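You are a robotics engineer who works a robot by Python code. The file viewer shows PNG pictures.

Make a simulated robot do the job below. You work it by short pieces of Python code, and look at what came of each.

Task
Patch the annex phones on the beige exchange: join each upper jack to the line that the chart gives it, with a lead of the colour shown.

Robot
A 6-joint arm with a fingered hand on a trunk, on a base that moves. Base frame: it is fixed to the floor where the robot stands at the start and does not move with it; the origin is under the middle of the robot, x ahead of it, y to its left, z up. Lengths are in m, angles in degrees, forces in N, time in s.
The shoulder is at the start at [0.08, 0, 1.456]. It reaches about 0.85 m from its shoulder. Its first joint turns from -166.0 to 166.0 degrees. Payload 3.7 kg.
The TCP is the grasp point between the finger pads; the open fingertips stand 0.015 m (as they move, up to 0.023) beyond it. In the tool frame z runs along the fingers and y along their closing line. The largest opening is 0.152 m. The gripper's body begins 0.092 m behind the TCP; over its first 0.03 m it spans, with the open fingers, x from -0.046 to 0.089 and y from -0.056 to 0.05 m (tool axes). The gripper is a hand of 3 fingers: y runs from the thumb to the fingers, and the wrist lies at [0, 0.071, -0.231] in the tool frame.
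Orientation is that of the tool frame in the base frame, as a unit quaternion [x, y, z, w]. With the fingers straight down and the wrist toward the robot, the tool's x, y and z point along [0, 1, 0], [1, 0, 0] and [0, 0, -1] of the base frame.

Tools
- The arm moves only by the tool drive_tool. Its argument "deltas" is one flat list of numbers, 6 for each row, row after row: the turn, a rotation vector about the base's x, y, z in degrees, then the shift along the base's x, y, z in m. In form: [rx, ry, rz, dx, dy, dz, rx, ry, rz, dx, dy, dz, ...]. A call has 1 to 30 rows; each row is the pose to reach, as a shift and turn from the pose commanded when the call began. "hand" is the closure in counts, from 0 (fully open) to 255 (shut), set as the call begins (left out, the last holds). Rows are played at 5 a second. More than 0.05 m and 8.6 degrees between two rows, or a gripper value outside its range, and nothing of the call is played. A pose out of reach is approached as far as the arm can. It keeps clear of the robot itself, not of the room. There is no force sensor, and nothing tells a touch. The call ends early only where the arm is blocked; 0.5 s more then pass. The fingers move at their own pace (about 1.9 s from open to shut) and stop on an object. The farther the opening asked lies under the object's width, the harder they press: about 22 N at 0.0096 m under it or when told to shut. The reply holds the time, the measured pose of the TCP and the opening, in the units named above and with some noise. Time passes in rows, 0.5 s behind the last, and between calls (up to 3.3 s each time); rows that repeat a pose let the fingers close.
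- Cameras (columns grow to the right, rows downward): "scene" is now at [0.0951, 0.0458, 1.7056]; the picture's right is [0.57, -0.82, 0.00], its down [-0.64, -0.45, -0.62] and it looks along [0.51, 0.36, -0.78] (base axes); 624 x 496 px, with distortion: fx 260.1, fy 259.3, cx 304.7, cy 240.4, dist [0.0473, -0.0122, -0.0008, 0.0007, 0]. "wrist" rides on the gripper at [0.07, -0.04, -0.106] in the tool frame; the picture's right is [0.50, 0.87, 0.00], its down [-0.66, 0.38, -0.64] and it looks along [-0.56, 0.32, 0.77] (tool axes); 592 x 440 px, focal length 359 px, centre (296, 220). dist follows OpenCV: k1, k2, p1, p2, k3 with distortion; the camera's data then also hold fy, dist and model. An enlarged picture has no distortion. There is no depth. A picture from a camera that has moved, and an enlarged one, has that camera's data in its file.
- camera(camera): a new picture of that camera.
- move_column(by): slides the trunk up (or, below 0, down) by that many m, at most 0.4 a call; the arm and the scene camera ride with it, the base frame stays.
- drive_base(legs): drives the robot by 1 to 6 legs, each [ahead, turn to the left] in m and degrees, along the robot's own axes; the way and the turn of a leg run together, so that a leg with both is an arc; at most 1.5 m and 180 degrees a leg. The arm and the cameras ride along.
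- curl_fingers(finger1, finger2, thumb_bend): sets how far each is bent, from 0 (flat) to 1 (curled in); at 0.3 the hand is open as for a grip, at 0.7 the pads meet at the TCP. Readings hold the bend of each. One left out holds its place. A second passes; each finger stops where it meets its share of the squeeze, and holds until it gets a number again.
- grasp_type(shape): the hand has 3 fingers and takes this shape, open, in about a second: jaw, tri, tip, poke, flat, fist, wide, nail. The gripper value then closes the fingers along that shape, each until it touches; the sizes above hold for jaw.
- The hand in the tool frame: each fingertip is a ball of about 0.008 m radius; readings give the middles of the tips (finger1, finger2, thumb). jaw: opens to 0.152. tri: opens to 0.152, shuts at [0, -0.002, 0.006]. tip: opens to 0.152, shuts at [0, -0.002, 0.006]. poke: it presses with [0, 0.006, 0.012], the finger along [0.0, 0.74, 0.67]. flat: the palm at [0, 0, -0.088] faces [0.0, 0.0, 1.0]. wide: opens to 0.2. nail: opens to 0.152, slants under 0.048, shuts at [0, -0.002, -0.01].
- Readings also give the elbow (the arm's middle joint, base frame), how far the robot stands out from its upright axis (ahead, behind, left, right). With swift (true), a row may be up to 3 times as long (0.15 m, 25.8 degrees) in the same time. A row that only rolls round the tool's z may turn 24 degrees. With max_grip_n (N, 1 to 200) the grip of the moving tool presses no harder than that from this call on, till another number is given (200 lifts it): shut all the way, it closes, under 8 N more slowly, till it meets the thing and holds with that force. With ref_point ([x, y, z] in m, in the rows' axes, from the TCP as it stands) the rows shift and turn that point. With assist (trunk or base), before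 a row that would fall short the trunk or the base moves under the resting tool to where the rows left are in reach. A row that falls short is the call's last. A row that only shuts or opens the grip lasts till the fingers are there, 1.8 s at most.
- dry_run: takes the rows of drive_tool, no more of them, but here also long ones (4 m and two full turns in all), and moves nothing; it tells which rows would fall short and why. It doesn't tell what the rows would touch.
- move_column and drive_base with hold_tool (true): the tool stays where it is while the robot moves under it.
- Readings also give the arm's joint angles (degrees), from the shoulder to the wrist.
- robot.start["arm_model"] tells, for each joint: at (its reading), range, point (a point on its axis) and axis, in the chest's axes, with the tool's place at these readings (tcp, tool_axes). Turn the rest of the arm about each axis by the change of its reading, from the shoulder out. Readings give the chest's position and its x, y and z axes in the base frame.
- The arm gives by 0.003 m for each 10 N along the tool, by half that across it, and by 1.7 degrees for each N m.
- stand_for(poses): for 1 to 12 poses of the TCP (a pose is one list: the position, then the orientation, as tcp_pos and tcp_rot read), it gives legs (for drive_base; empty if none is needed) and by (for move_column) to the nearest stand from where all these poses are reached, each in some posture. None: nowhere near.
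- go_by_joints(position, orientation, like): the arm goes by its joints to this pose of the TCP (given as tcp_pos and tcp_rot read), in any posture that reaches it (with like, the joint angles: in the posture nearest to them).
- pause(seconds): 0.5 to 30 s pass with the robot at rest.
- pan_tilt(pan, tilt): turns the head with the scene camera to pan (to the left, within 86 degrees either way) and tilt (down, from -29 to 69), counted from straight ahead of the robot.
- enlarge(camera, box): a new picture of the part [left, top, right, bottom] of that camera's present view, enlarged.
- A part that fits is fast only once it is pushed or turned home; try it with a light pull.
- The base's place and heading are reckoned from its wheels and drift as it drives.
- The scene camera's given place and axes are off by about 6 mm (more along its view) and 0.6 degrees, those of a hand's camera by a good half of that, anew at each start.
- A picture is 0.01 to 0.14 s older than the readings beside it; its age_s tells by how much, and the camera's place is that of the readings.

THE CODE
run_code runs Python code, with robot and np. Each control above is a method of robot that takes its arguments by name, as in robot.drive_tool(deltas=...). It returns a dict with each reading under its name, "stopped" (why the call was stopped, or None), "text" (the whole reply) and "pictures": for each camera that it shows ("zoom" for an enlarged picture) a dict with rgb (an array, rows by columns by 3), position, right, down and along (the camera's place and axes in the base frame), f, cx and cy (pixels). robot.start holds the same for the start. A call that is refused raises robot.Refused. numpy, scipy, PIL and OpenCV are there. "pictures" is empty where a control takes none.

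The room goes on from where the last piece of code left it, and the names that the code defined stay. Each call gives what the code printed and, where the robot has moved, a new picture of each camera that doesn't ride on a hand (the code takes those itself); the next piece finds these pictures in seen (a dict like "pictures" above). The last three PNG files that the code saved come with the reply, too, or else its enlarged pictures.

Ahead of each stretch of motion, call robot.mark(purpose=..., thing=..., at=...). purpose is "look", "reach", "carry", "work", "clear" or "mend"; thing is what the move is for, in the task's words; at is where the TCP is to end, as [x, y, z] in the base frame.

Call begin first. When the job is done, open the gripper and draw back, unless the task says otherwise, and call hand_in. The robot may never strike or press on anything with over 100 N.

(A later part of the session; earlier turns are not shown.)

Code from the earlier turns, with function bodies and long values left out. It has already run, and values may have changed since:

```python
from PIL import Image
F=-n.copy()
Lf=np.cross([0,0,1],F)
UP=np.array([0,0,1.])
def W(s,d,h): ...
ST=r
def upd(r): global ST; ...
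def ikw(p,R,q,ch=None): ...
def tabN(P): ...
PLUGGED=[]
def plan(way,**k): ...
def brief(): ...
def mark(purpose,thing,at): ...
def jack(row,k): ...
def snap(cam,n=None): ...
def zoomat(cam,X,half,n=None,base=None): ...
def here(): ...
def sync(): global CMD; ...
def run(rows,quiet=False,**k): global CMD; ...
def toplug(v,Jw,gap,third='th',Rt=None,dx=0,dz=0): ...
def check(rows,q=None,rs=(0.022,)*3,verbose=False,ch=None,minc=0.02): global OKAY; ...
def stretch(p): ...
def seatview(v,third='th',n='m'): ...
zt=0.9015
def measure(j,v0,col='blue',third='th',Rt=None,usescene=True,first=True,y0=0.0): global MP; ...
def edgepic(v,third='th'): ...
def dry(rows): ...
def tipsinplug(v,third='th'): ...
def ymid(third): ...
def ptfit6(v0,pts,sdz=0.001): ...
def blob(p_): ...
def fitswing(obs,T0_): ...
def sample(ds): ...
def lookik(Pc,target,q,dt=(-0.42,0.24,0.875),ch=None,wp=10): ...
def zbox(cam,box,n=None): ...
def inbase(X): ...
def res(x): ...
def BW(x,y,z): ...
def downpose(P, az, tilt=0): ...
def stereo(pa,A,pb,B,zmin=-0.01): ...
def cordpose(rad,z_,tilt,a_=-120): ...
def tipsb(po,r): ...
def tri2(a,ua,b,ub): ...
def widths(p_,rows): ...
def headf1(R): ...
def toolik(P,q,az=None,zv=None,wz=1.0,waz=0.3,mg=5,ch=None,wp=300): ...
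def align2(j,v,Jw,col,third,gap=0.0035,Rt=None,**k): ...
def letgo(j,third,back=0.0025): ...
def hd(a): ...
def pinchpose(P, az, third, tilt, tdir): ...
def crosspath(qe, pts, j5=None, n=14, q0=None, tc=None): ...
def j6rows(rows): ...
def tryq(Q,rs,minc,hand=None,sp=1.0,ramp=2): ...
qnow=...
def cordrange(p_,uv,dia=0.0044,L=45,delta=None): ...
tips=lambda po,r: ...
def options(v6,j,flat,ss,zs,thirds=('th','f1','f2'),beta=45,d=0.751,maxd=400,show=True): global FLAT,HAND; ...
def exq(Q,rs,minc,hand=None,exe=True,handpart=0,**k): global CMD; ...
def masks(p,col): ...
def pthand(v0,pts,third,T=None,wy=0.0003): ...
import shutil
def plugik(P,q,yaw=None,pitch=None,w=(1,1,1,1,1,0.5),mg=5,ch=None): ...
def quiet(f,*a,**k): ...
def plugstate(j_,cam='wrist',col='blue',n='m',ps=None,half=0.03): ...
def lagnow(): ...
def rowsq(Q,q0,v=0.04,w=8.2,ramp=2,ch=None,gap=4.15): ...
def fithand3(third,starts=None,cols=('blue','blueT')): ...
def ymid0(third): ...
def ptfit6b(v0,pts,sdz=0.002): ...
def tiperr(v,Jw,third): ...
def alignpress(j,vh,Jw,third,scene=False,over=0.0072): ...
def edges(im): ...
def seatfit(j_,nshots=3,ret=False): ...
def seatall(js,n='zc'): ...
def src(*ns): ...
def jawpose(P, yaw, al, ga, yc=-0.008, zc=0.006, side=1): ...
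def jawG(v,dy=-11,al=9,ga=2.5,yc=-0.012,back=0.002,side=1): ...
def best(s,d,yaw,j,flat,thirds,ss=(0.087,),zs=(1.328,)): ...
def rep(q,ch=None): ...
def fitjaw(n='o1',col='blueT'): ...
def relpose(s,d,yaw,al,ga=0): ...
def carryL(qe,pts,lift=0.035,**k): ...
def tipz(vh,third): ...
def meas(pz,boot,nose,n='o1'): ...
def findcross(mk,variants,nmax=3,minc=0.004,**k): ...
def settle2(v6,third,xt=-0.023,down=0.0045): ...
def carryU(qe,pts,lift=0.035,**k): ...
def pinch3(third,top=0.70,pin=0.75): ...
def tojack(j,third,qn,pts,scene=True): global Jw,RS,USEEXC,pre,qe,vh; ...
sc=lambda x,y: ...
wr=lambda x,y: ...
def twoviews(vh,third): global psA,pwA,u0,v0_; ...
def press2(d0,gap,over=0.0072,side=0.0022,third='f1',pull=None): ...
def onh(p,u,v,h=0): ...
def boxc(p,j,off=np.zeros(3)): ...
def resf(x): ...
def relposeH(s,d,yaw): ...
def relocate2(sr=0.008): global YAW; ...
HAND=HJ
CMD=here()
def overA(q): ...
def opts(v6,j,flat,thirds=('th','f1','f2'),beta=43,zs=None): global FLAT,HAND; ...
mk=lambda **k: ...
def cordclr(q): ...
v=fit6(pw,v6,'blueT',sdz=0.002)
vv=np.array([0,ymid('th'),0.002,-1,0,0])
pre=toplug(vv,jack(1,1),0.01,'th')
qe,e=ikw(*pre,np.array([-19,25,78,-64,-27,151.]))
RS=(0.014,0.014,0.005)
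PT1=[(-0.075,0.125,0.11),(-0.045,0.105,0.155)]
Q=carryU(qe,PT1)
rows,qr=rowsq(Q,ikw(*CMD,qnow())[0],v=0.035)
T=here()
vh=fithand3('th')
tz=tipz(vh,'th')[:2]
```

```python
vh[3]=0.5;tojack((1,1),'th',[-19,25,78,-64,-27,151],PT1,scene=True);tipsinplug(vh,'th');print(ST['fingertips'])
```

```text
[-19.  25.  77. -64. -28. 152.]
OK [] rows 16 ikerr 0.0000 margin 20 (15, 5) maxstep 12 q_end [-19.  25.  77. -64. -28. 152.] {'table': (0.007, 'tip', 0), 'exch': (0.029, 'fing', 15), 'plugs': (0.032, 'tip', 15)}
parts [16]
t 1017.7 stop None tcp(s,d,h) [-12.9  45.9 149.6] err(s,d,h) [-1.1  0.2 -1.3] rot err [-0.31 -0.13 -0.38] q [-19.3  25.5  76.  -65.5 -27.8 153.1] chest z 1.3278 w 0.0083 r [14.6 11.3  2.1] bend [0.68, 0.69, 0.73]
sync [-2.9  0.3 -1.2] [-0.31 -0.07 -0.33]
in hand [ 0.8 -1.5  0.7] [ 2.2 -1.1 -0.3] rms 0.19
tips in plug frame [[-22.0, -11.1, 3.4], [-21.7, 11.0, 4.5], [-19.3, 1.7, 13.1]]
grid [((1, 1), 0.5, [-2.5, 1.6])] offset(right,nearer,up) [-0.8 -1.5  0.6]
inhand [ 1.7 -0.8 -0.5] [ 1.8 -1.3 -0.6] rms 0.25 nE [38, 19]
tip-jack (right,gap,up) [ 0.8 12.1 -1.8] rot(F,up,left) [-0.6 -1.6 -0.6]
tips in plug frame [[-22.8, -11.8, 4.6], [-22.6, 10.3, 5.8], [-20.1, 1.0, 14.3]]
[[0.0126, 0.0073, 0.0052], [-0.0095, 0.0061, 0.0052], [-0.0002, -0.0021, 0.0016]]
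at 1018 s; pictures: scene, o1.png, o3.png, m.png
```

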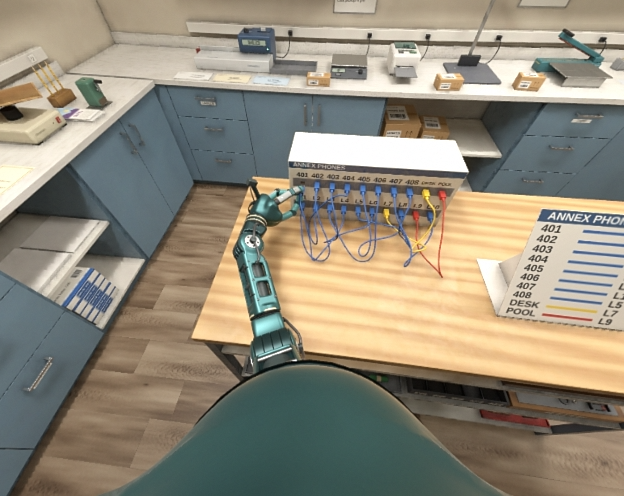

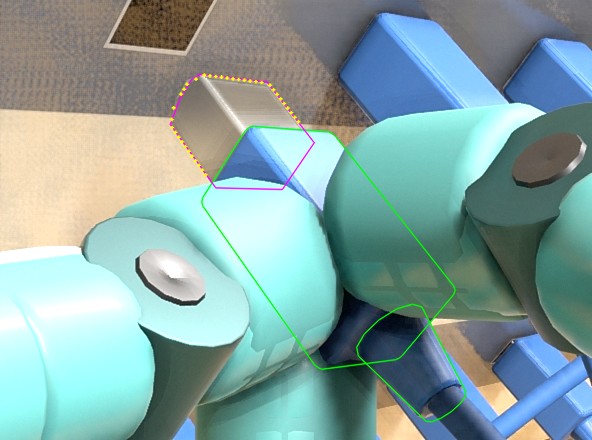

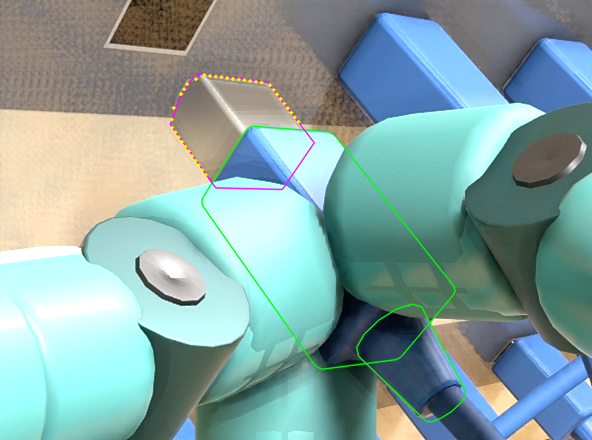

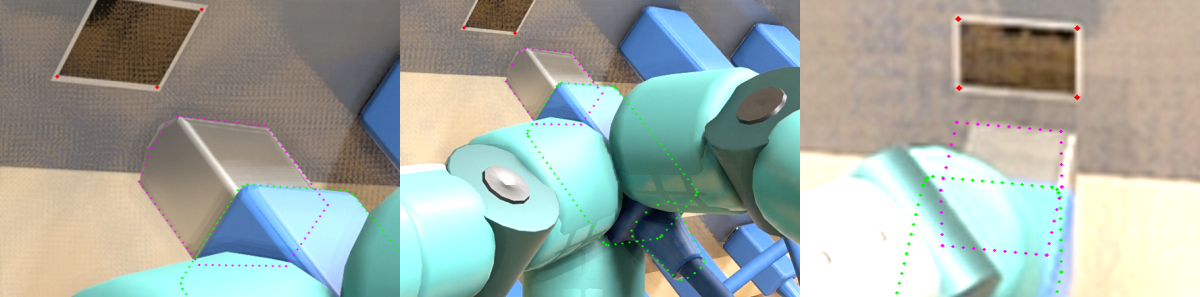

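```python
upd(robot.curl_fingers(thumb_bend=0.705));print(ST['fingertips'])
v1=fithand3('th',[vh,vh+np.array([0.0005,0,-0.001,0,0,0])],('blue',));vh,Jw,T=measure((1,1),v1,'blue','th',usescene=True,first=False)
vh,Jw,T=align2((1,1),vh,Jw,'blue','th',usescene=True);e,a=tiperr(vh,Jw,'th');print(e,a,ST['fingertips']);twoviews(vh,'th')
```

```text
[[0.0122, 0.0067, 0.0034], [-0.0095, 0.0061, 0.0052], [-0.0001, -0.0089, 0.0057]]
in hand [ 1.5 -1.3  1. ] [ 1.1 -1.1  0.1] rms 0.15
tips in plug frame [[-23.6, -10.9, 4.9], [-22.3, 10.8, 4.2], [-12.3, 1.6, 15.5]]
grid [((1, 1), 0.49, [-2.5, 1.5])] offset(right,nearer,up) [-0.9 -1.5  0.5]
inhand [ 2.3 -0.6 -0.3] [ 0.5 -1.3 -0.2] rms 0.26 nE [26, 22]
tip-jack (right,gap,up) [-0.2 11.3 -2.3] rot(F,up,left) [-0.2 -0.2 -0.6]
OK [] rows 4 ikerr 0.0000 margin 19 (0, 5) maxstep 1 q_end [-19.  27.  75. -64. -28. 151.] {'exch': (0.022, 'fing', 3), 'plugs': (0.035, 'tip', 0)}
sync [ 2.  -0.3  0.5] [ 0.29 -0.06  0.33]
grid [((1, 1), 0.39, [-3.1, 3.1])] offset(right,nearer,up) [-0.5 -2.3  1.4]
inhand [ 1.6 -1.3  0.9] [ 1.3 -0.9 -0.4] rms 0.17 nE [20]
tip-jack (right,gap,up) [0.7 4.6 0.2] rot(F,up,left) [ 0.1 -0.5  0.4]
tips in plug frame [[-23.8, -10.9, 4.8], [-22.4, 10.8, 4.3], [-12.5, 1.5, 15.6]]
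[0.6928 4.6022 0.1621] 0.6277048398347012 [[0.0122, 0.0067, 0.0034], [-0.0095, 0.0061, 0.0052], [-0.0001, -0.0089, 0.0057]]
at 1020 s; pictures: scene, m.png, z0.png, z1.png
```

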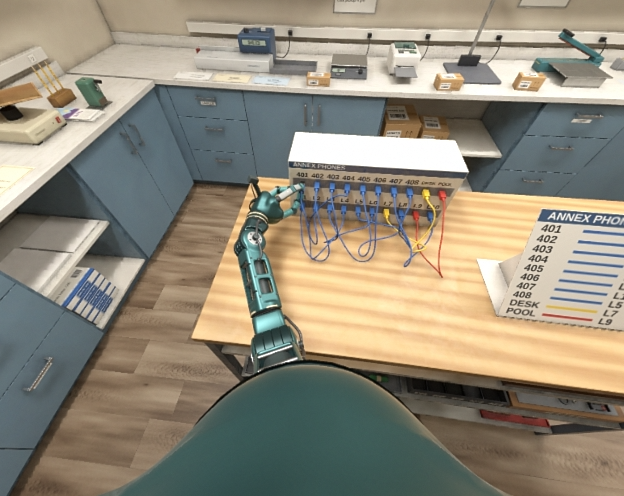

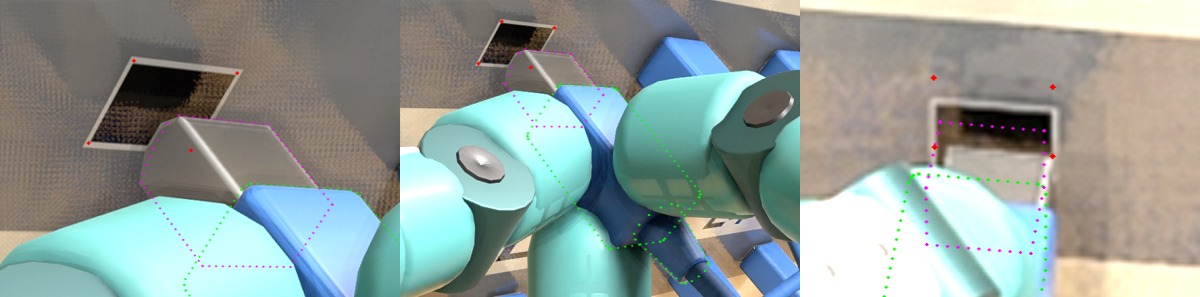

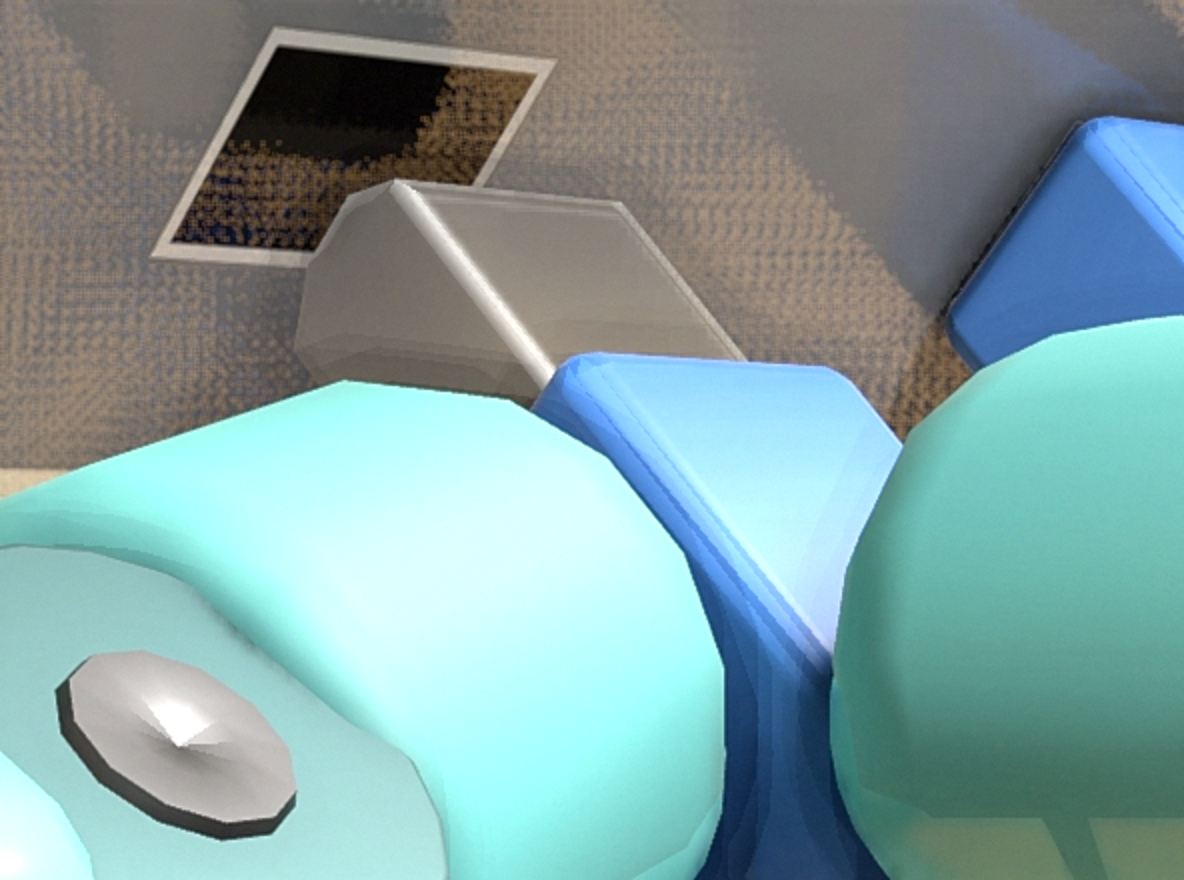

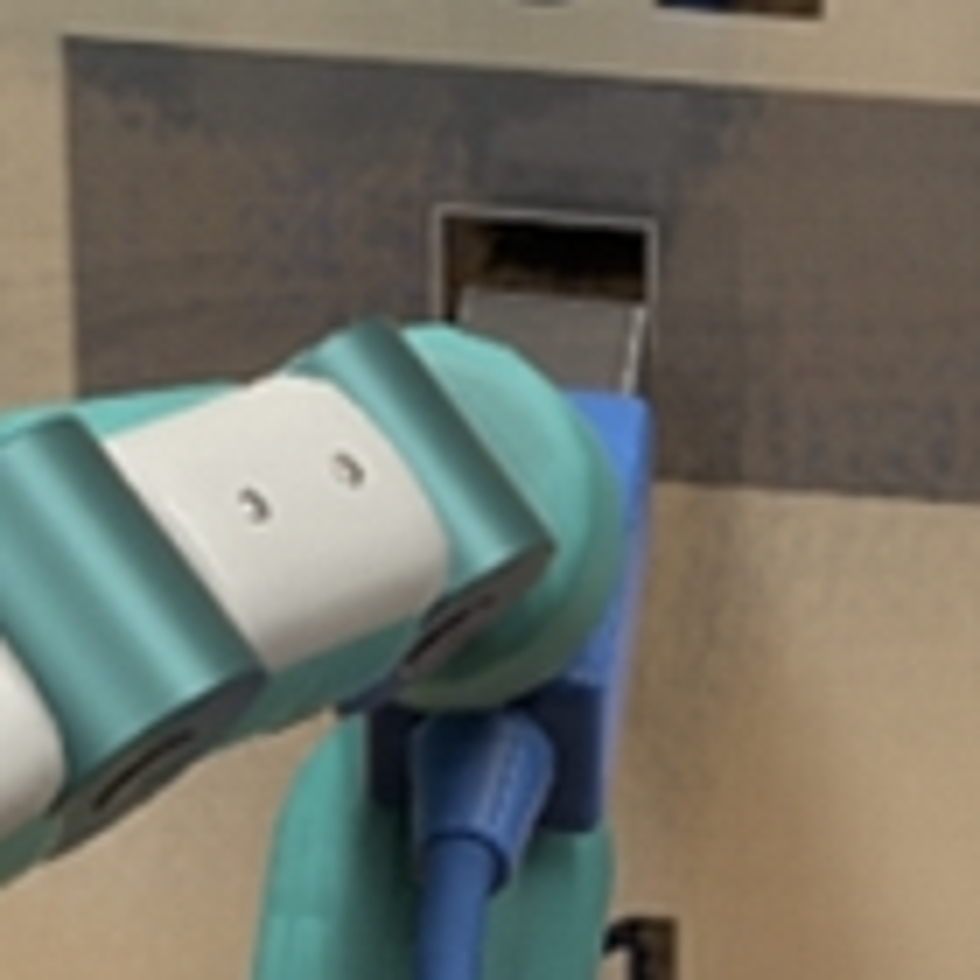

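```python
a0=toplug(vh,Jw,0.0015,'th');a0=(a0[0]+F*0.0003,a0[1])
rows=[((CMD[0]+a0[0])/2,a0[1]),a0]+[(a0[0]+F*x,a0[1]) for x in (0.002,0.0055,0.0085,0.0098)];check(rows,rs=RS,minc=-0.006);assert OKAY and dry(rows)
mark('work','plug into jack 401',toplug(vh,Jw,-0.0133,'th')[0]);run(rows,quiet=True);l=lagnow();print(l);seatview(vh,'th','o1')
if abs(l[1])<2.5:
    L=0.0015+0.0133+0.0072-0.0098;b=CMD;rows=[(b[0]+F*L*t-Lf*0.0018*t,b[1]) for t in (0.03,0.15,0.4,0.68,0.9,1.0)];assert dry(rows)
    run(rows,hand=255);seatview(vh,'th')
```

```text
OK [] rows 6 ikerr 0.0000 margin 18 (5, 5) maxstep 1 q_end [-18.  29.  72. -65. -25. 154.] {'exch': (0.009, 'fing', 5), 'plugs': (0.033, 'tip', 0)}
[ 0.4  1.4 -0.2]
body front (if unslipped) depth 3.9 lag [ 0.4  1.4 -0.2] tips [[0.0122, 0.0067, 0.0034], [-0.0095, 0.0061, 0.0052], [-0.0001, -0.0089, 0.0057]]
t 1022.8 stop None tcp(s,d,h) [-14.5  18.1 152.1] err(s,d,h) [-3.6  5.5 -0.2] rot err [-0.33 -0.04 -0.03] q [-17.4  30.1  68.7 -67.3 -24.1 155.8] chest z 1.329 w 0.0084 r [13.9 11.3  1.7] bend [0.68, 0.69, 0.74]
body front (if unslipped) depth -4.3 lag [-3.3  5.4 -0.1] tips [[0.0122, 0.0067, 0.0034], [-0.0095, 0.0061, 0.0052], [0.0001, -0.0017, 0.0007]]
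at 1023 s; pictures: scene, o1.png, m.png
```

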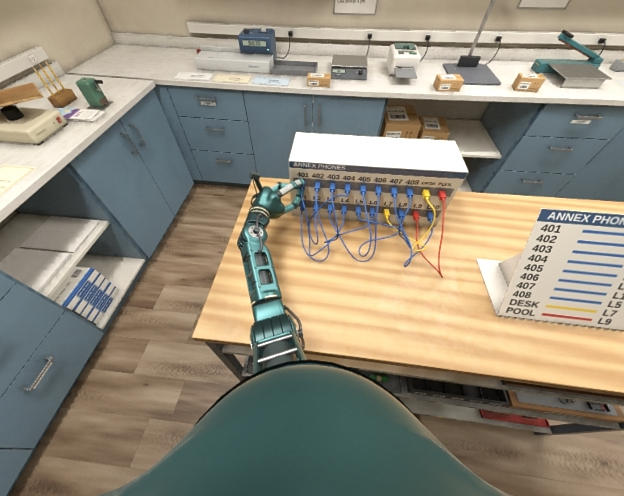

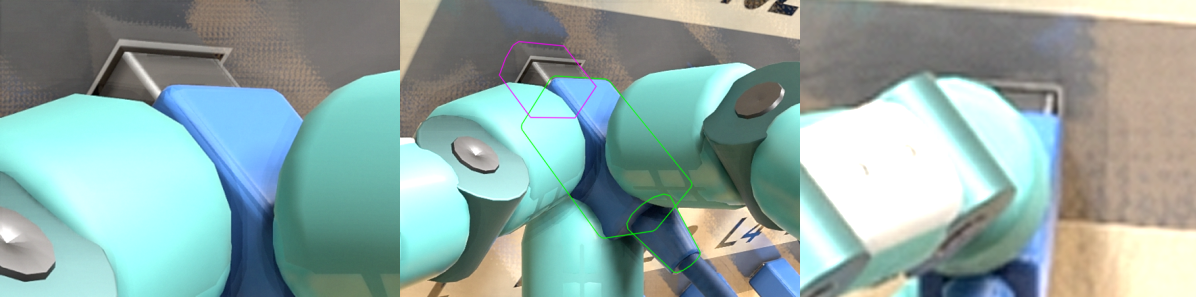

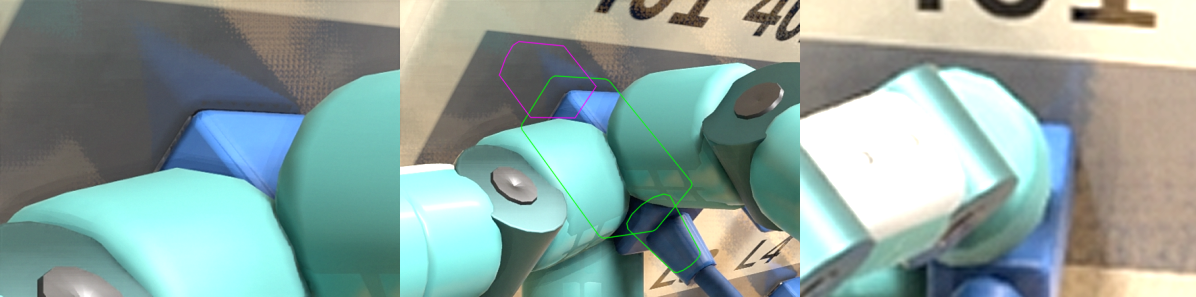

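```python
a,la=edgepic(vh,'th');run(plan([(CMD[0]-F*(la[1]*1e-3+0.0034)+Lf*0.0022,CMD[1])],v=0.005,ramp=1),quiet=True);c,lc=edgepic(vh,'th');print(la,lc,ST['fingertips']);Image.fromarray(np.hstack([a,c])).save('m.png');seatview(vh,'th','o1')
```

```text
[-3.3  5.4 -0.1] [-1.4 -3.2  0.2] [[0.0122, 0.0067, 0.0034], [-0.0095, 0.0061, 0.0052], [-0.0012, -0.0011, 0.0018]]
body front (if unslipped) depth -4.2 lag [-1.4 -3.2  0.2] tips [[0.0122, 0.0067, 0.0034], [-0.0095, 0.0061, 0.0052], [-0.0012, -0.0011, 0.0018]]
at 1024 s; pictures: scene, m.png, o1.png
```

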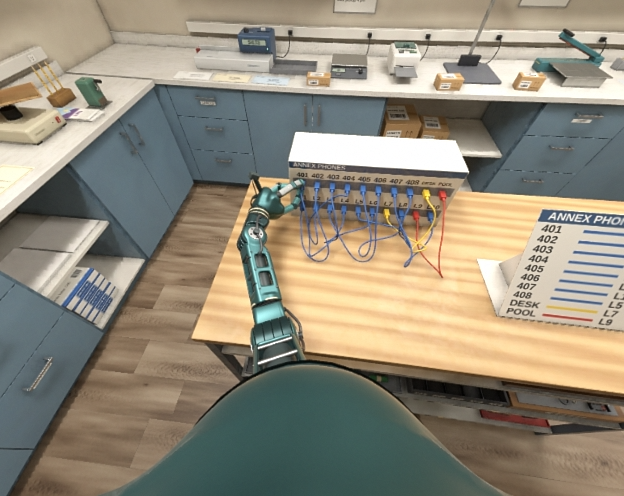

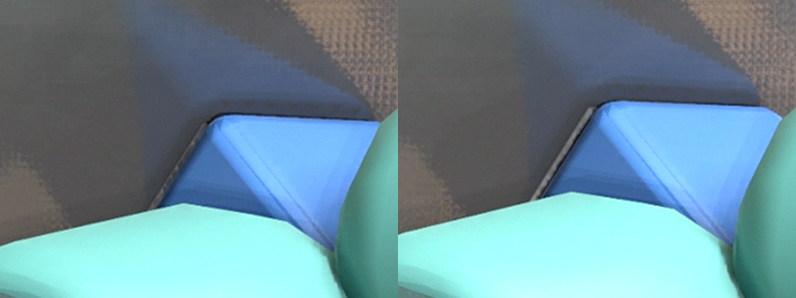

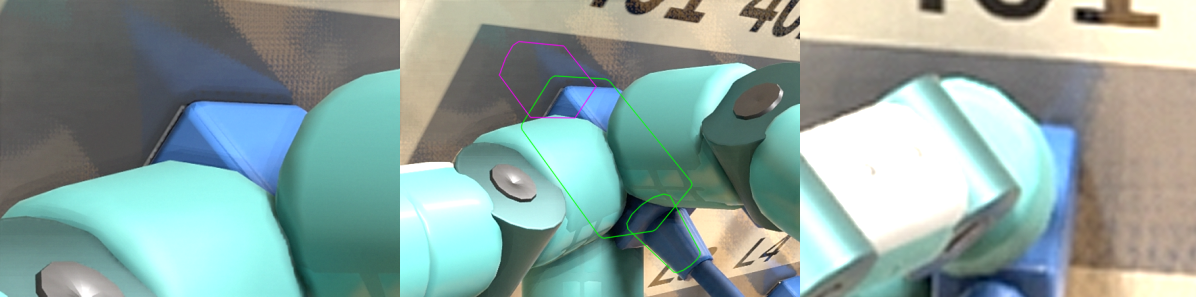

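```python
run([(CMD[0]+F*0.0036+Lf*0.0018,CMD[1])],quiet=True);print(lagnow())
mark('clear','plug in jack 401',CMD[0]-CMD[1][:,2]*0.06);upd(robot.curl_fingers(finger1=0.645,finger2=0.645,thumb_bend=0.725));brief();PLUGGED.append((1,1));print(lagnow(),ST['fingertips'])
c,lc=edgepic(vh,'th');Image.fromarray(c).save('m.png');zoomat('scene',W(0.0,0.08,0.1),0.1,'z1');snap('wrist','z0');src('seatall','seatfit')
```

```text
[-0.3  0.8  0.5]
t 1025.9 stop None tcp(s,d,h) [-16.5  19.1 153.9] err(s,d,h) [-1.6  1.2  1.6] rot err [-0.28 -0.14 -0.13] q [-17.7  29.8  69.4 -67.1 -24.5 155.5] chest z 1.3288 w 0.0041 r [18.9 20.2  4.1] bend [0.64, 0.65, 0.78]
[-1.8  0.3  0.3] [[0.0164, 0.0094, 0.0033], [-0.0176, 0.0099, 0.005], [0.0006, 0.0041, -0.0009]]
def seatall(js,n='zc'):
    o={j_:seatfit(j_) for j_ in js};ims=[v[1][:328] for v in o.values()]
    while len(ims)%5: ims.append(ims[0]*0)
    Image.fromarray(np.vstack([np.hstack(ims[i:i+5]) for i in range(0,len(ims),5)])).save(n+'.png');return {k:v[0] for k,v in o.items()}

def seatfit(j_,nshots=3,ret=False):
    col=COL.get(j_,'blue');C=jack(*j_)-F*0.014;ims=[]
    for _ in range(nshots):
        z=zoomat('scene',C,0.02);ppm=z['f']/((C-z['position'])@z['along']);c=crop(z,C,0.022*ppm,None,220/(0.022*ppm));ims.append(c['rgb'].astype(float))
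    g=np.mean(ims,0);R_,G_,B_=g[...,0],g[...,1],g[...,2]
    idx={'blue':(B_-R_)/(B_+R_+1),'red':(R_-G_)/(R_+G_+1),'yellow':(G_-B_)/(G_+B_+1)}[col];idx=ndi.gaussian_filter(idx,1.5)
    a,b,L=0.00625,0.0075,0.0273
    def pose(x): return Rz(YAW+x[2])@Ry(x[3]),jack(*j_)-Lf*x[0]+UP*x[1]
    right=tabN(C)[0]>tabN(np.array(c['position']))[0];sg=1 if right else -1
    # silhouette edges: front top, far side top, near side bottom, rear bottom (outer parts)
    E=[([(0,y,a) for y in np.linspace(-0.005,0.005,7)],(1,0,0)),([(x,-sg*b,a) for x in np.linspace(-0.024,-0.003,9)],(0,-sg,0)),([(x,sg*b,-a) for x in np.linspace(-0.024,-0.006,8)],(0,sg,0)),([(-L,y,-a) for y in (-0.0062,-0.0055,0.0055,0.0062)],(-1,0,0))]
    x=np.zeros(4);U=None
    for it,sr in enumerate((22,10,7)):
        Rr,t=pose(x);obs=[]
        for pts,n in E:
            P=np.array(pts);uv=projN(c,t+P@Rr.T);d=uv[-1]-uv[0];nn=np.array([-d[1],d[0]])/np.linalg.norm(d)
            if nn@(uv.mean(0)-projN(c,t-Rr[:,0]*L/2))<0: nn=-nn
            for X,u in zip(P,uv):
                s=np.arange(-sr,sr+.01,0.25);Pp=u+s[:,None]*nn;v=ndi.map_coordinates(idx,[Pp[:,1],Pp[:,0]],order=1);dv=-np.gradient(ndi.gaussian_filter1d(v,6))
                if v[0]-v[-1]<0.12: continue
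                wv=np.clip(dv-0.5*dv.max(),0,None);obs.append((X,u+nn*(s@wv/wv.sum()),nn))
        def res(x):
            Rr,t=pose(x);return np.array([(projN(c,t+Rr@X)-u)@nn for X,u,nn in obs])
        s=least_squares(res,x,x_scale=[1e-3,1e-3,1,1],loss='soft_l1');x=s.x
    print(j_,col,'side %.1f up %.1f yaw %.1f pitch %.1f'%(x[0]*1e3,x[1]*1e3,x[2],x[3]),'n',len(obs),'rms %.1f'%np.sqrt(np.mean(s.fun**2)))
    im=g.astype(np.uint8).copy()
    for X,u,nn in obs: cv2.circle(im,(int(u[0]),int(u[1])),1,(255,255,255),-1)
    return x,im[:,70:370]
at 1026 s; pictures: scene, m.png, z1.png, z0.png
```

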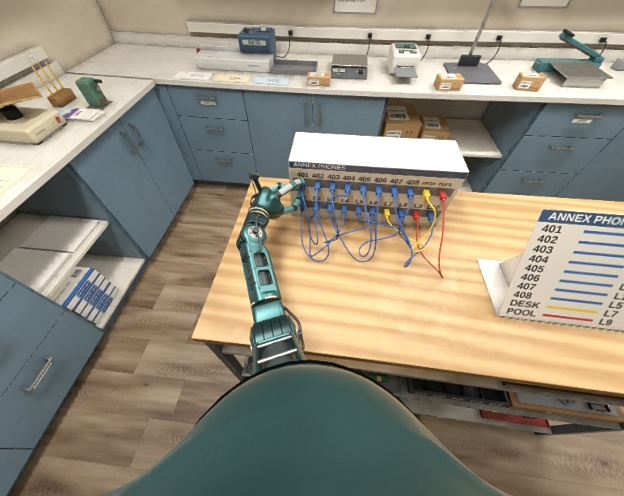

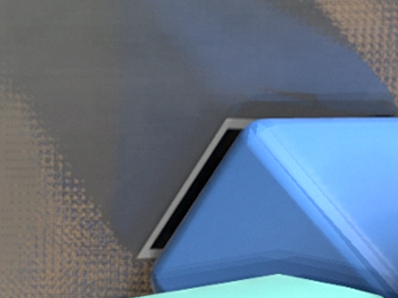

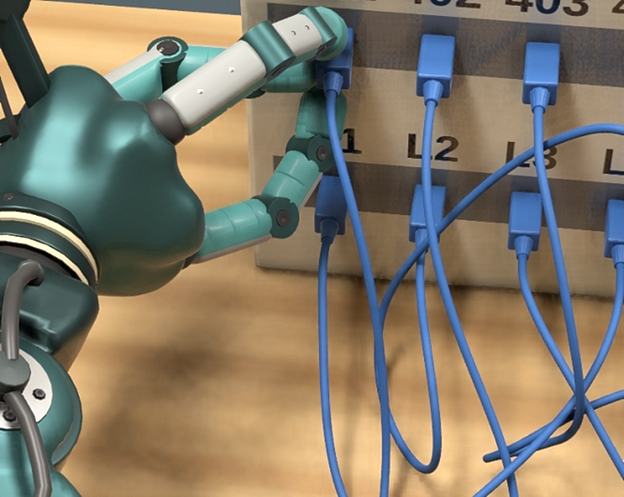

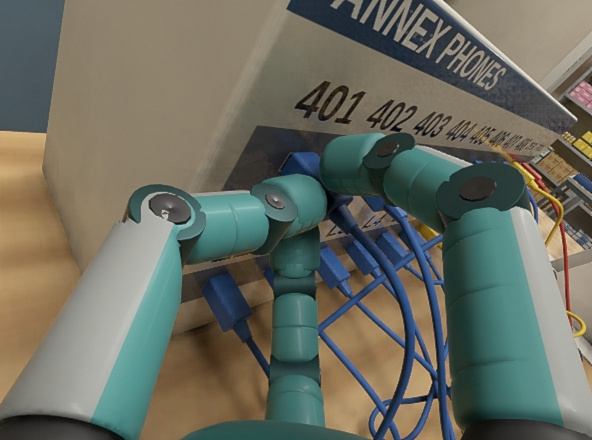

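```python
mark('mend','plug in jack 401',CMD[0]-F*0.004)
run([(CMD[0]-F*0.004+Lf*0.001,CMD[1])],quiet=True);upd(robot.curl_fingers(thumb_bend=0.69));brief();T=here();print(lagnow(),[(tabN(T[0]+T[1]@np.array(x))*1000).round(1) for x in ST['fingertips']])
p=zoomat('wrist',Jw-F*0.008,0.024);s_=stretch(p);Image.fromarray(s_['rgb'] if isinstance(s_,dict) else s_).save('m.png');zoomat('scene',jack(1,1)-Lf*0.03-F*0.01,0.04,'z1');
```

```text
t 1027.5 stop None tcp(s,d,h) [-14.6  23.5 152.3] err(s,d,h) [1.3 1.6 0. ] rot err [-0.08 -0.02 -0.29] q [-17.9  29.2  70.5 -66.5 -25.  154.8] chest z 1.3281 w 0.0118 r [19.1 20.  10.1] bend [0.64, 0.64, 0.69]
[ 0.8  1.1 -0.6] [array([ -3.9,  23.8, 168.2]), array([ -4.2,  24.9, 134.1]), array([-19.4,  12.2, 151.4])]
at 1028 s; pictures: scene, m.png, z1.png
```

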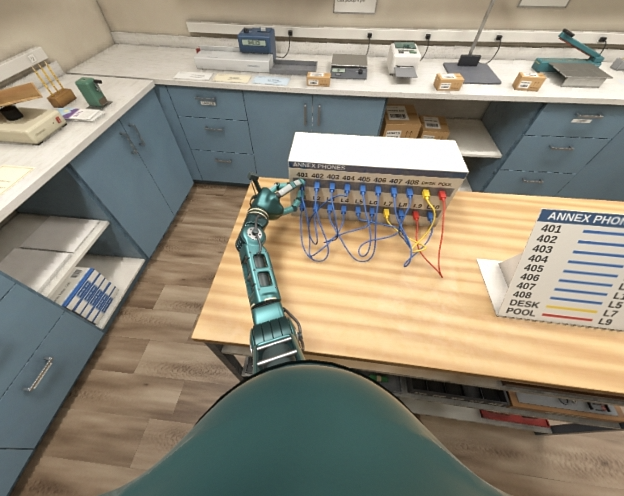

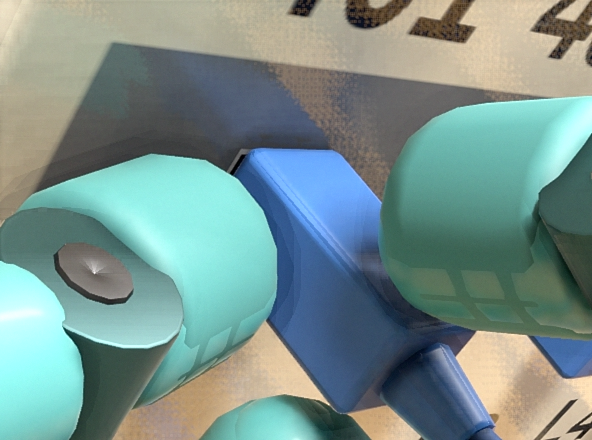

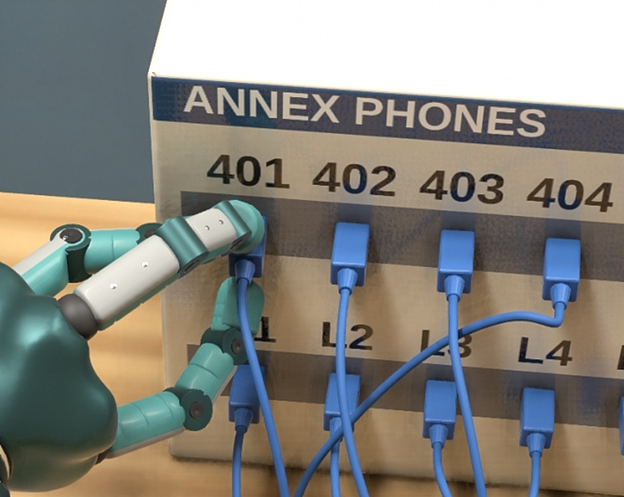

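```python
def tipsT(): T=here();return [(tabN(T[0]+T[1]@np.array(x))*1000).round(1).tolist() for x in ST['fingertips']]
def seatpic(n=None):
    p=zoomat('wrist',Jw-F*0.004,0.016);s_=stretch(p);return (s_['rgb'] if isinstance(s_,dict) else s_)
sync();mark('mend','plug in jack 401',CMD[0]-Lf*0.001)
run([(CMD[0]-Lf*0.003-F*0.0018+UP*0.0012,CMD[1])],quiet=True);upd(robot.curl_fingers(finger1=0.75,finger2=0.75));brief();print(tipsT(),lagnow());a=seatpic()
b0=CMD;run([(b0[0]+F*0.002+Lf*0.0008,b0[1]),(b0[0]+F*0.005+Lf*0.0012,b0[1]),(b0[0]+F*0.0065+Lf*0.0012,b0[1])],quiet=True);print(tipsT(),lagnow());b=seatpic()
Image.fromarray(np.hstack([a,b])).save('m.png');zoomat('scene',jack(1,1)-Lf*0.03-F*0.01,0.04,'z1');
```

```text
sync [ 0.8  1.1 -0.6] [-0.18 -0.03 -0.26]
t 1029.2 stop None tcp(s,d,h) [-12.2  25.7 153.9] err(s,d,h) [-0.1  1.   1.1] rot err [ 0.1   0.01 -0.03] q [-17.6  28.6  71.9 -64.7 -25.  152.9] chest z 1.3281 w 0.0062 r [13.3 14.  10.2] bend [0.67, 0.67, 0.7]
[[-2.6, 23.9, 165.7], [-1.9, 24.7, 142.6], [-14.2, 11.3, 153.4]] [ 1.  -1.   1.5]
[[-4.5, 22.0, 163.9], [-3.7, 22.8, 140.8], [-16.0, 9.3, 151.7]] [ 0.4  3.5 -0.3]
at 1030 s; pictures: scene, m.png, z1.png
```

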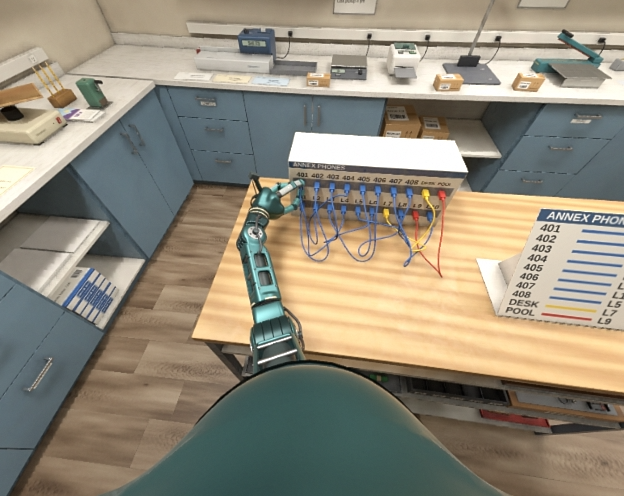

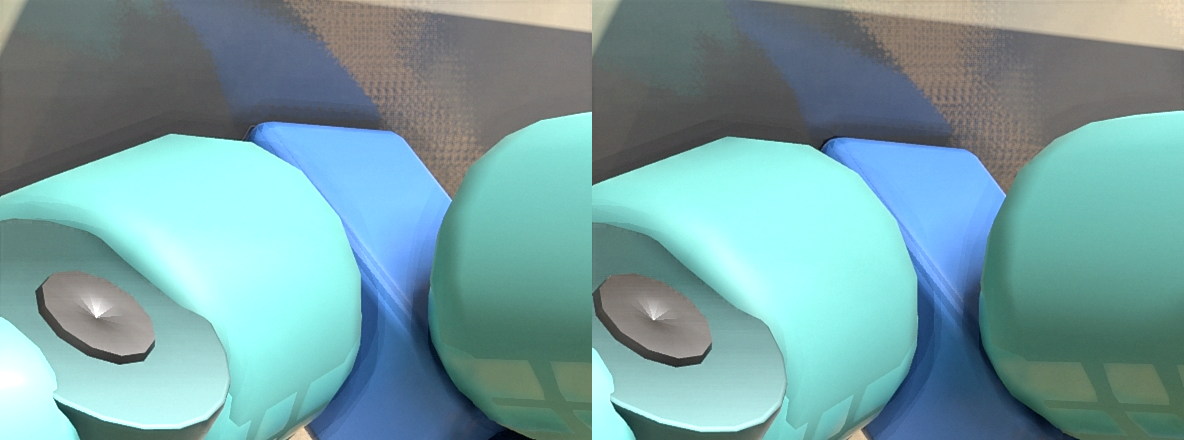

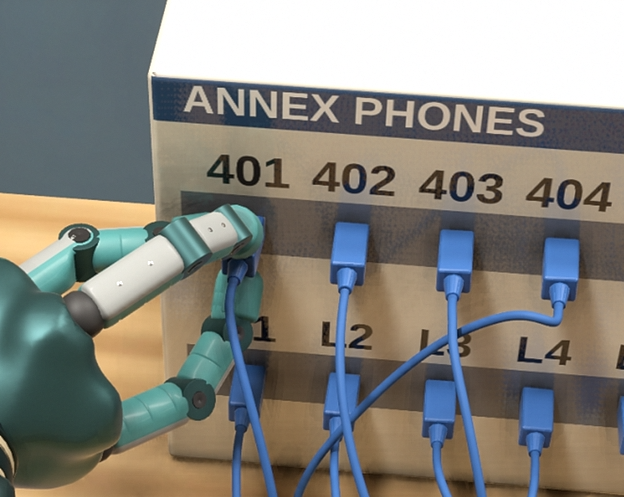

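```python
mark('work','plug in jack 401',CMD[0]-F*0.003)
run(plan([(CMD[0]-F*0.0065-Lf*0.0004,CMD[1])],v=0.005,ramp=1),quiet=True);l=lagnow();print(tipsT(),l);a=seatpic()
run([(CMD[0]+F*(0.0008-l[1]*1e-3),CMD[1])],quiet=True);print(lagnow())
mark('clear','plug in jack 401',CMD[0]-CMD[1][:,2]*0.06);upd(robot.curl_fingers(finger1=0.64,finger2=0.64));brief();print(tipsT(),lagnow());b=seatpic()
Image.fromarray(np.hstack([a,b])).save('m.png');zoomat('scene',jack(1,1)-Lf*0.03-F*0.01,0.04,'z1');
```

```text
[[-3.5, 23.8, 164.5], [-2.8, 24.7, 141.5], [-15.0, 11.2, 152.3]] [ 1.  -1.   0.3]
[1.  0.4 0.3]
t 1032.5 stop None tcp(s,d,h) [-12.2  22.6 154.5] err(s,d,h) [ 0.8 -0.3  1.7] rot err [-0.15 -0.01  0.23] q [-17.7  29.   71.  -65.4 -24.9 153.7] chest z 1.3282 w 0.0121 r [21.5 19.7 10.2] bend [0.64, 0.64, 0.69]
[[-0.8, 24.2, 173.1], [-1.1, 23.7, 137.5], [-16.9, 11.0, 154.5]] [-0.2 -0.4  1.6]
at 1033 s; pictures: scene, m.png, z1.png
```

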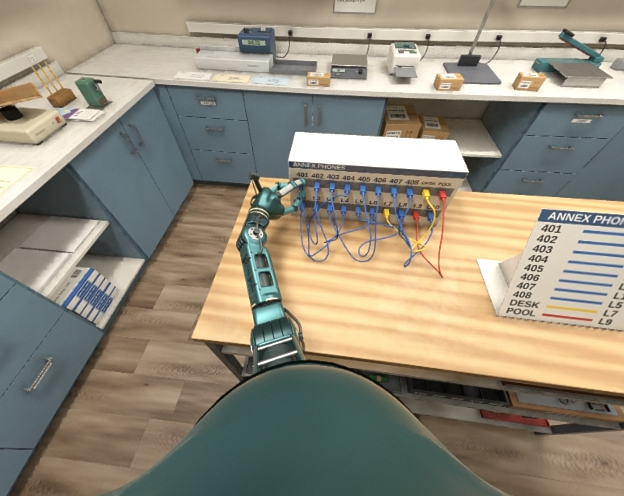

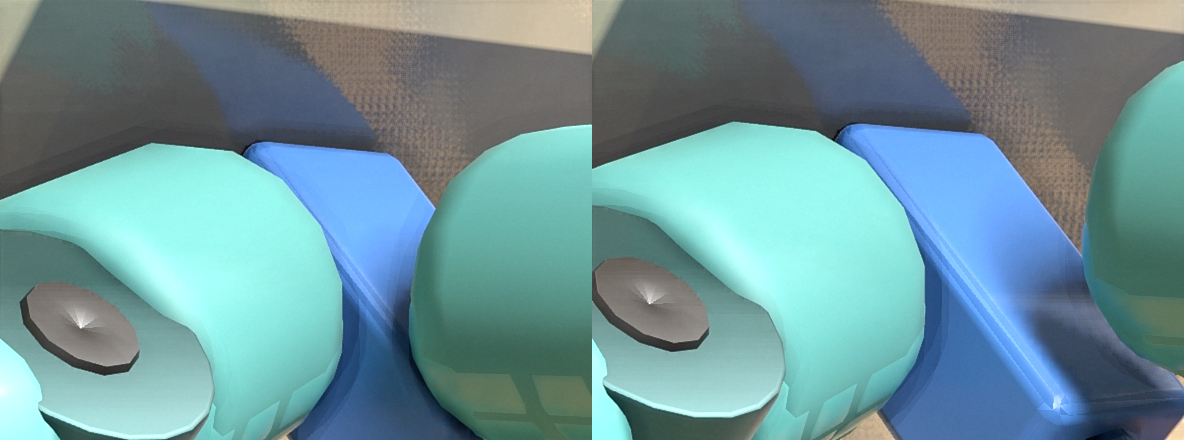

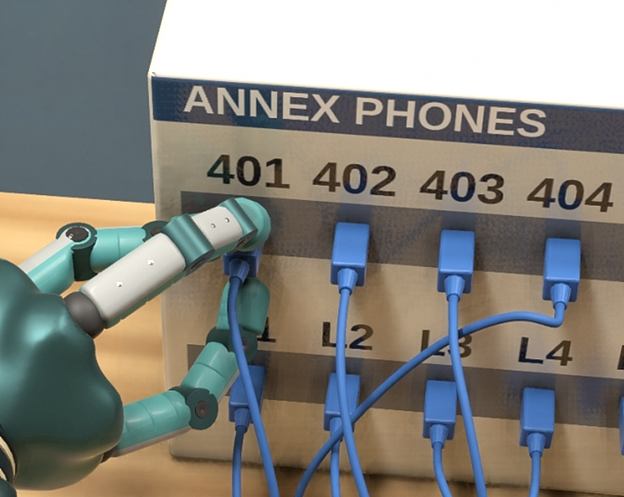

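```python
sync();zb=CMD[1][:,2];rows=plan([(CMD[0]-zb*0.012-UP*0.0015,CMD[1]),(CMD[0]-zb*0.085+UP*0.004,CMD[1])],v=0.02,ramp=2.5);check(rows,rs=(0.0215,0.02,0.0102),minc=0.0);assert OKAY and dry(rows)
mark('clear','plug in jack 401',rows[-1][0]);run(rows);sync()
zoomat('scene',W(0.21,0.06,0.09),0.235,'z1');snap('wrist','z0');S1=seatall([(1,k) for k in range(1,11)]+[(0,k) for k in range(1,11)])
```

```text
sync [-0.2 -0.4  1.6] [-0.07 -0.11 -0.02]
OK [] rows 7 ikerr 0.0000 margin 18 (1, 5) maxstep 2 q_end [-28.  23.  82. -67. -36. 153.] {'exch': (0.005, 'tip', 0), 'plugs': (0.0, 'tip', 0)}
t 1034.2 stop None tcp(s,d,h) [-65.4  89.4 159.2] err(s,d,h) [ 1.2  0.8 -0.3] rot err [-0.08  0.11  0.25] q [-27.9  22.9  82.7 -66.1 -36.2 151.9] chest z 1.3282 w 0.0118 r [20.6 19.7 10.2] bend [0.64, 0.64, 0.69]
sync [ 1.   1.2 -0.8] [0.04 0.1  0.04]
(1, 1) blue side -0.5 up -0.1 yaw -1.7 pitch 1.8 n 28 rms 0.5
(1, 2) blue side -0.4 up -0.1 yaw -0.2 pitch 1.0 n 28 rms 0.7
(1, 3) blue side -0.2 up 0.2 yaw 1.8 pitch 2.1 n 28 rms 0.7
(1, 4) blue side -0.2 up 0.2 yaw 0.7 pitch 2.2 n 28 rms 1.1
(1, 5) blue side -0.1 up 0.3 yaw 1.8 pitch 1.7 n 28 rms 1.0
(1, 6) blue side -0.6 up 0.3 yaw -0.0 pitch 1.2 n 28 rms 1.1
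(1, 7) blue side -0.7 up 0.6 yaw 1.6 pitch 0.8 n 28 rms 1.8
(1, 8) blue side -0.9 up 0.6 yaw -1.5 pitch 0.7 n 27 rms 1.7
(1, 9) yellow side -0.9 up 1.2 yaw 0.3 pitch -0.1 n 26 rms 0.9
(1, 10) red side -1.0 up 0.8 yaw 0.1 pitch -0.1 n 26 rms 1.9
(0, 1) blue side -0.4 up 6.3 yaw -0.8 pitch -42.7 n 23 rms 1.7
(0, 2) blue side -0.2 up 5.6 yaw -3.2 pitch -42.3 n 20 rms 1.2
(0, 3) blue side -0.4 up 0.4 yaw 2.0 pitch 2.4 n 23 rms 0.8
(0, 4) blue side 0.0 up 0.6 yaw 0.3 pitch 2.0 n 28 rms 0.7
(0, 5) blue side 0.1 up 0.3 yaw 3.1 pitch 2.4 n 28 rms 0.9
(0, 6) blue side -0.5 up 0.8 yaw 0.8 pitch 2.4 n 28 rms 1.3
(0, 7) yellow side -0.1 up 1.4 yaw 1.1 pitch -0.1 n 28 rms 1.0
(0, 8) blue side -0.7 up 1.1 yaw -1.1 pitch 1.8 n 21 rms 1.4
(0, 9) red side -0.4 up 0.9 yaw 1.9 pitch 1.0 n 26 rms 2.0
(0, 10) blue side -1.1 up 1.3 yaw -1.3 pitch 2.2 n 26 rms 2.0
at 1034 s; pictures: scene, z1.png, z0.png, zc.png
```

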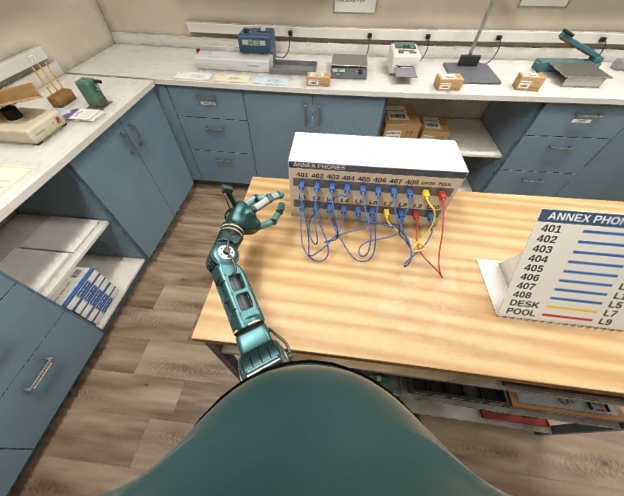

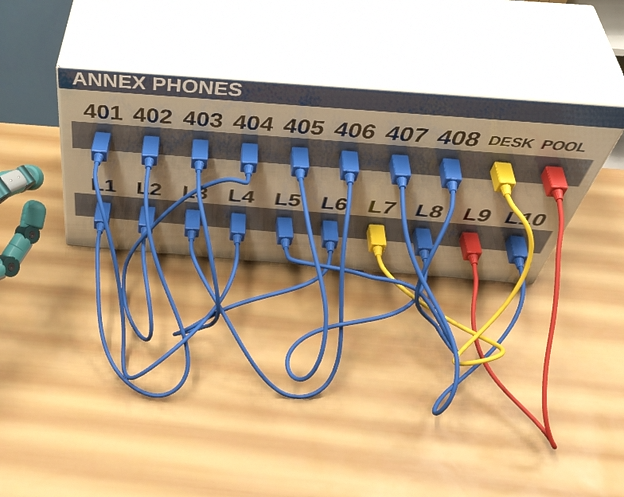

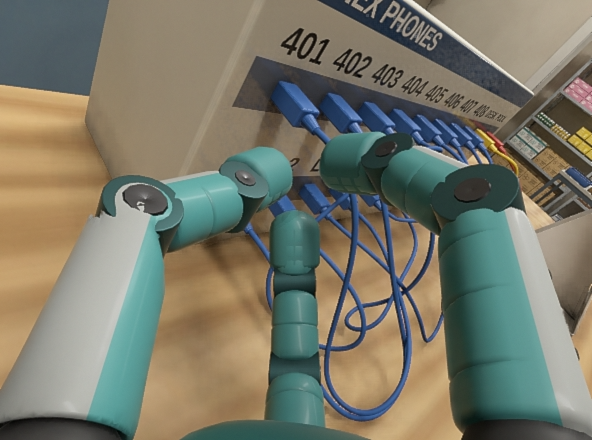

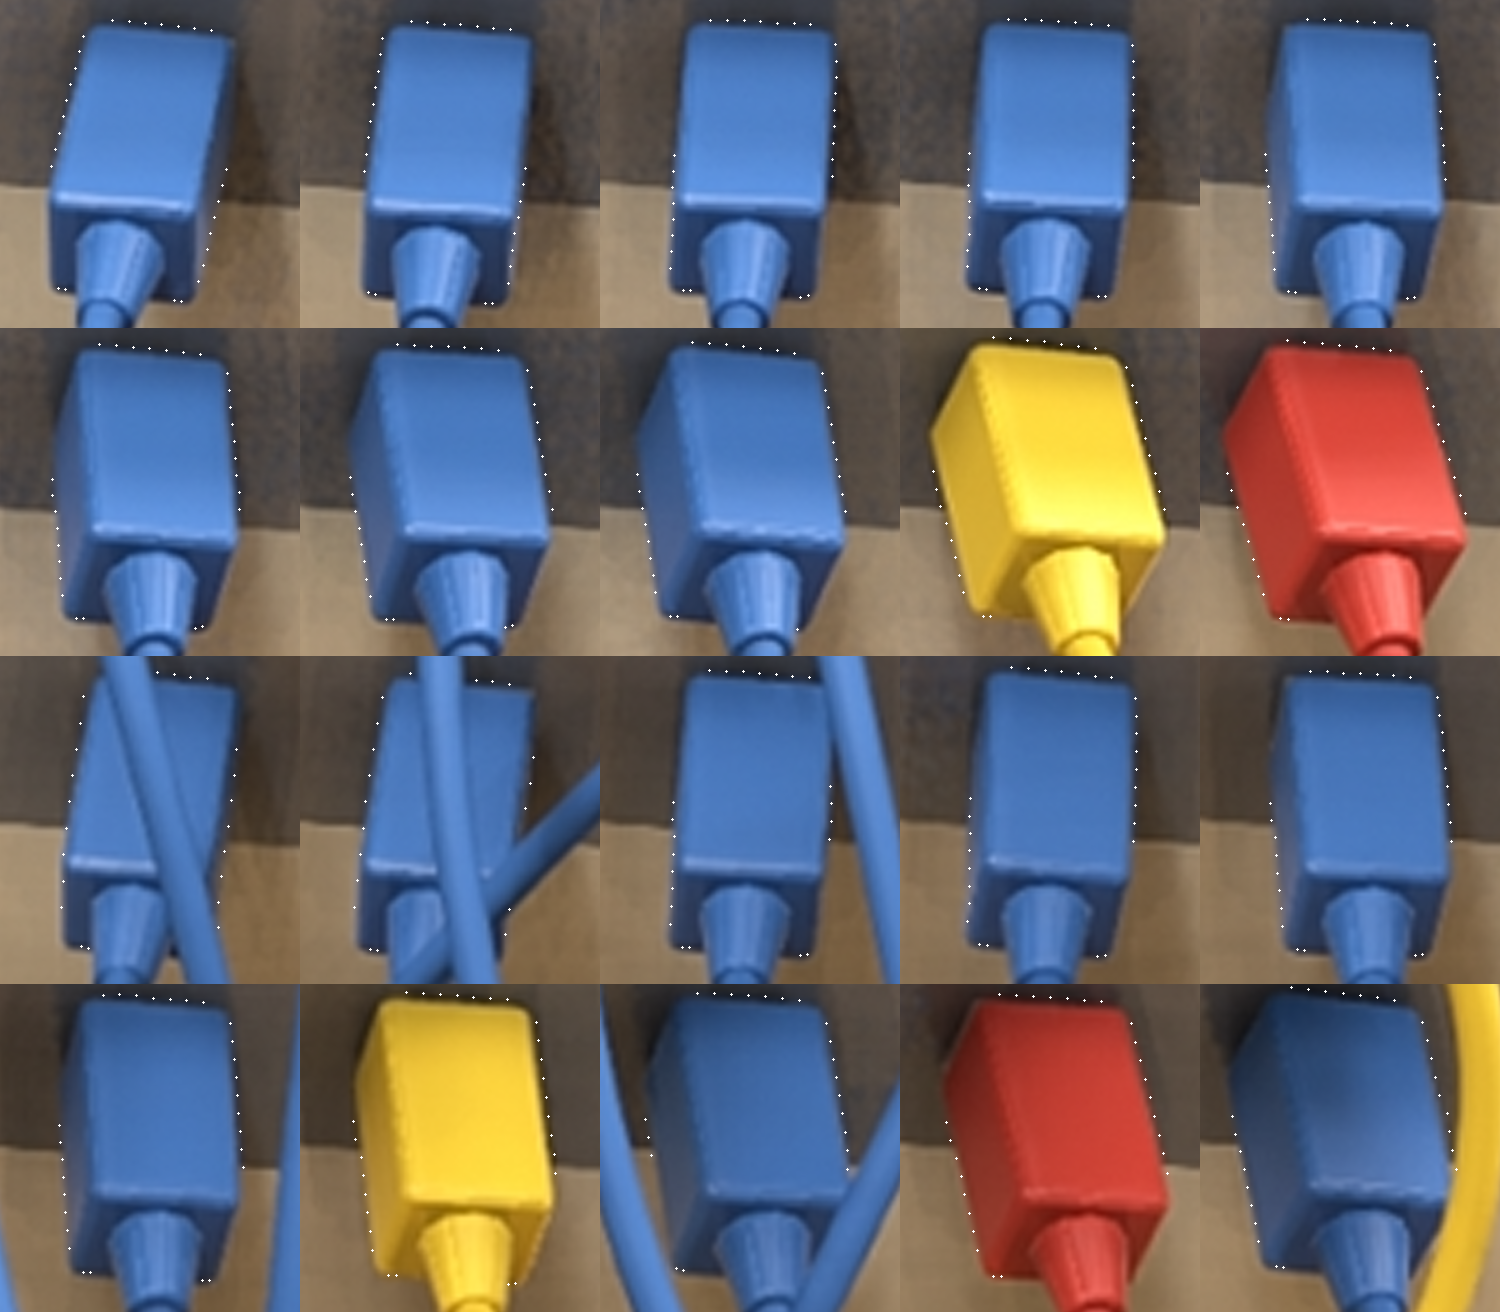

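```python
print(CMD, HAND)
print(tabN(CMD[0]))
```

```text
(array([0.8314, 0.7128, 1.0601]), array([[ 0.015 , -0.513 ,  0.8582],
       [-0.0005, -0.8583, -0.5131],
       [ 0.9999,  0.0073, -0.0131]])) (array([ 0.0017, -0.0045,  0.0252]), array([[ 0.0151, -0.9999, -0.0062],
       [-0.6251, -0.0046, -0.7805],
       [ 0.7804,  0.0157, -0.6251]]))
[-0.0656  0.0898  0.1586]
at 1034 s; pictures: none, as the robot has not moved
```

```python
from PIL import Image
r=robot.camera(camera='scene');p=r['pictures']['scene']
Image.fromarray(p['rgb']).save('fin_scene.png')
c=(jack(0,0)+jack(1,9))/2
print(tabN(c))
z=zoomat('scene',c,0.22,'fin_panel')
r=robot.camera(camera='wrist');Image.fromarray(r['pictures']['wrist']['rgb']).save('fin_wrist.png')
print(r['text'][:1200])
```

```text
[0.1605 0.     0.1072]
taken
at 1034 s; pictures: fin_scene.png, fin_panel.png, fin_wrist.png
```

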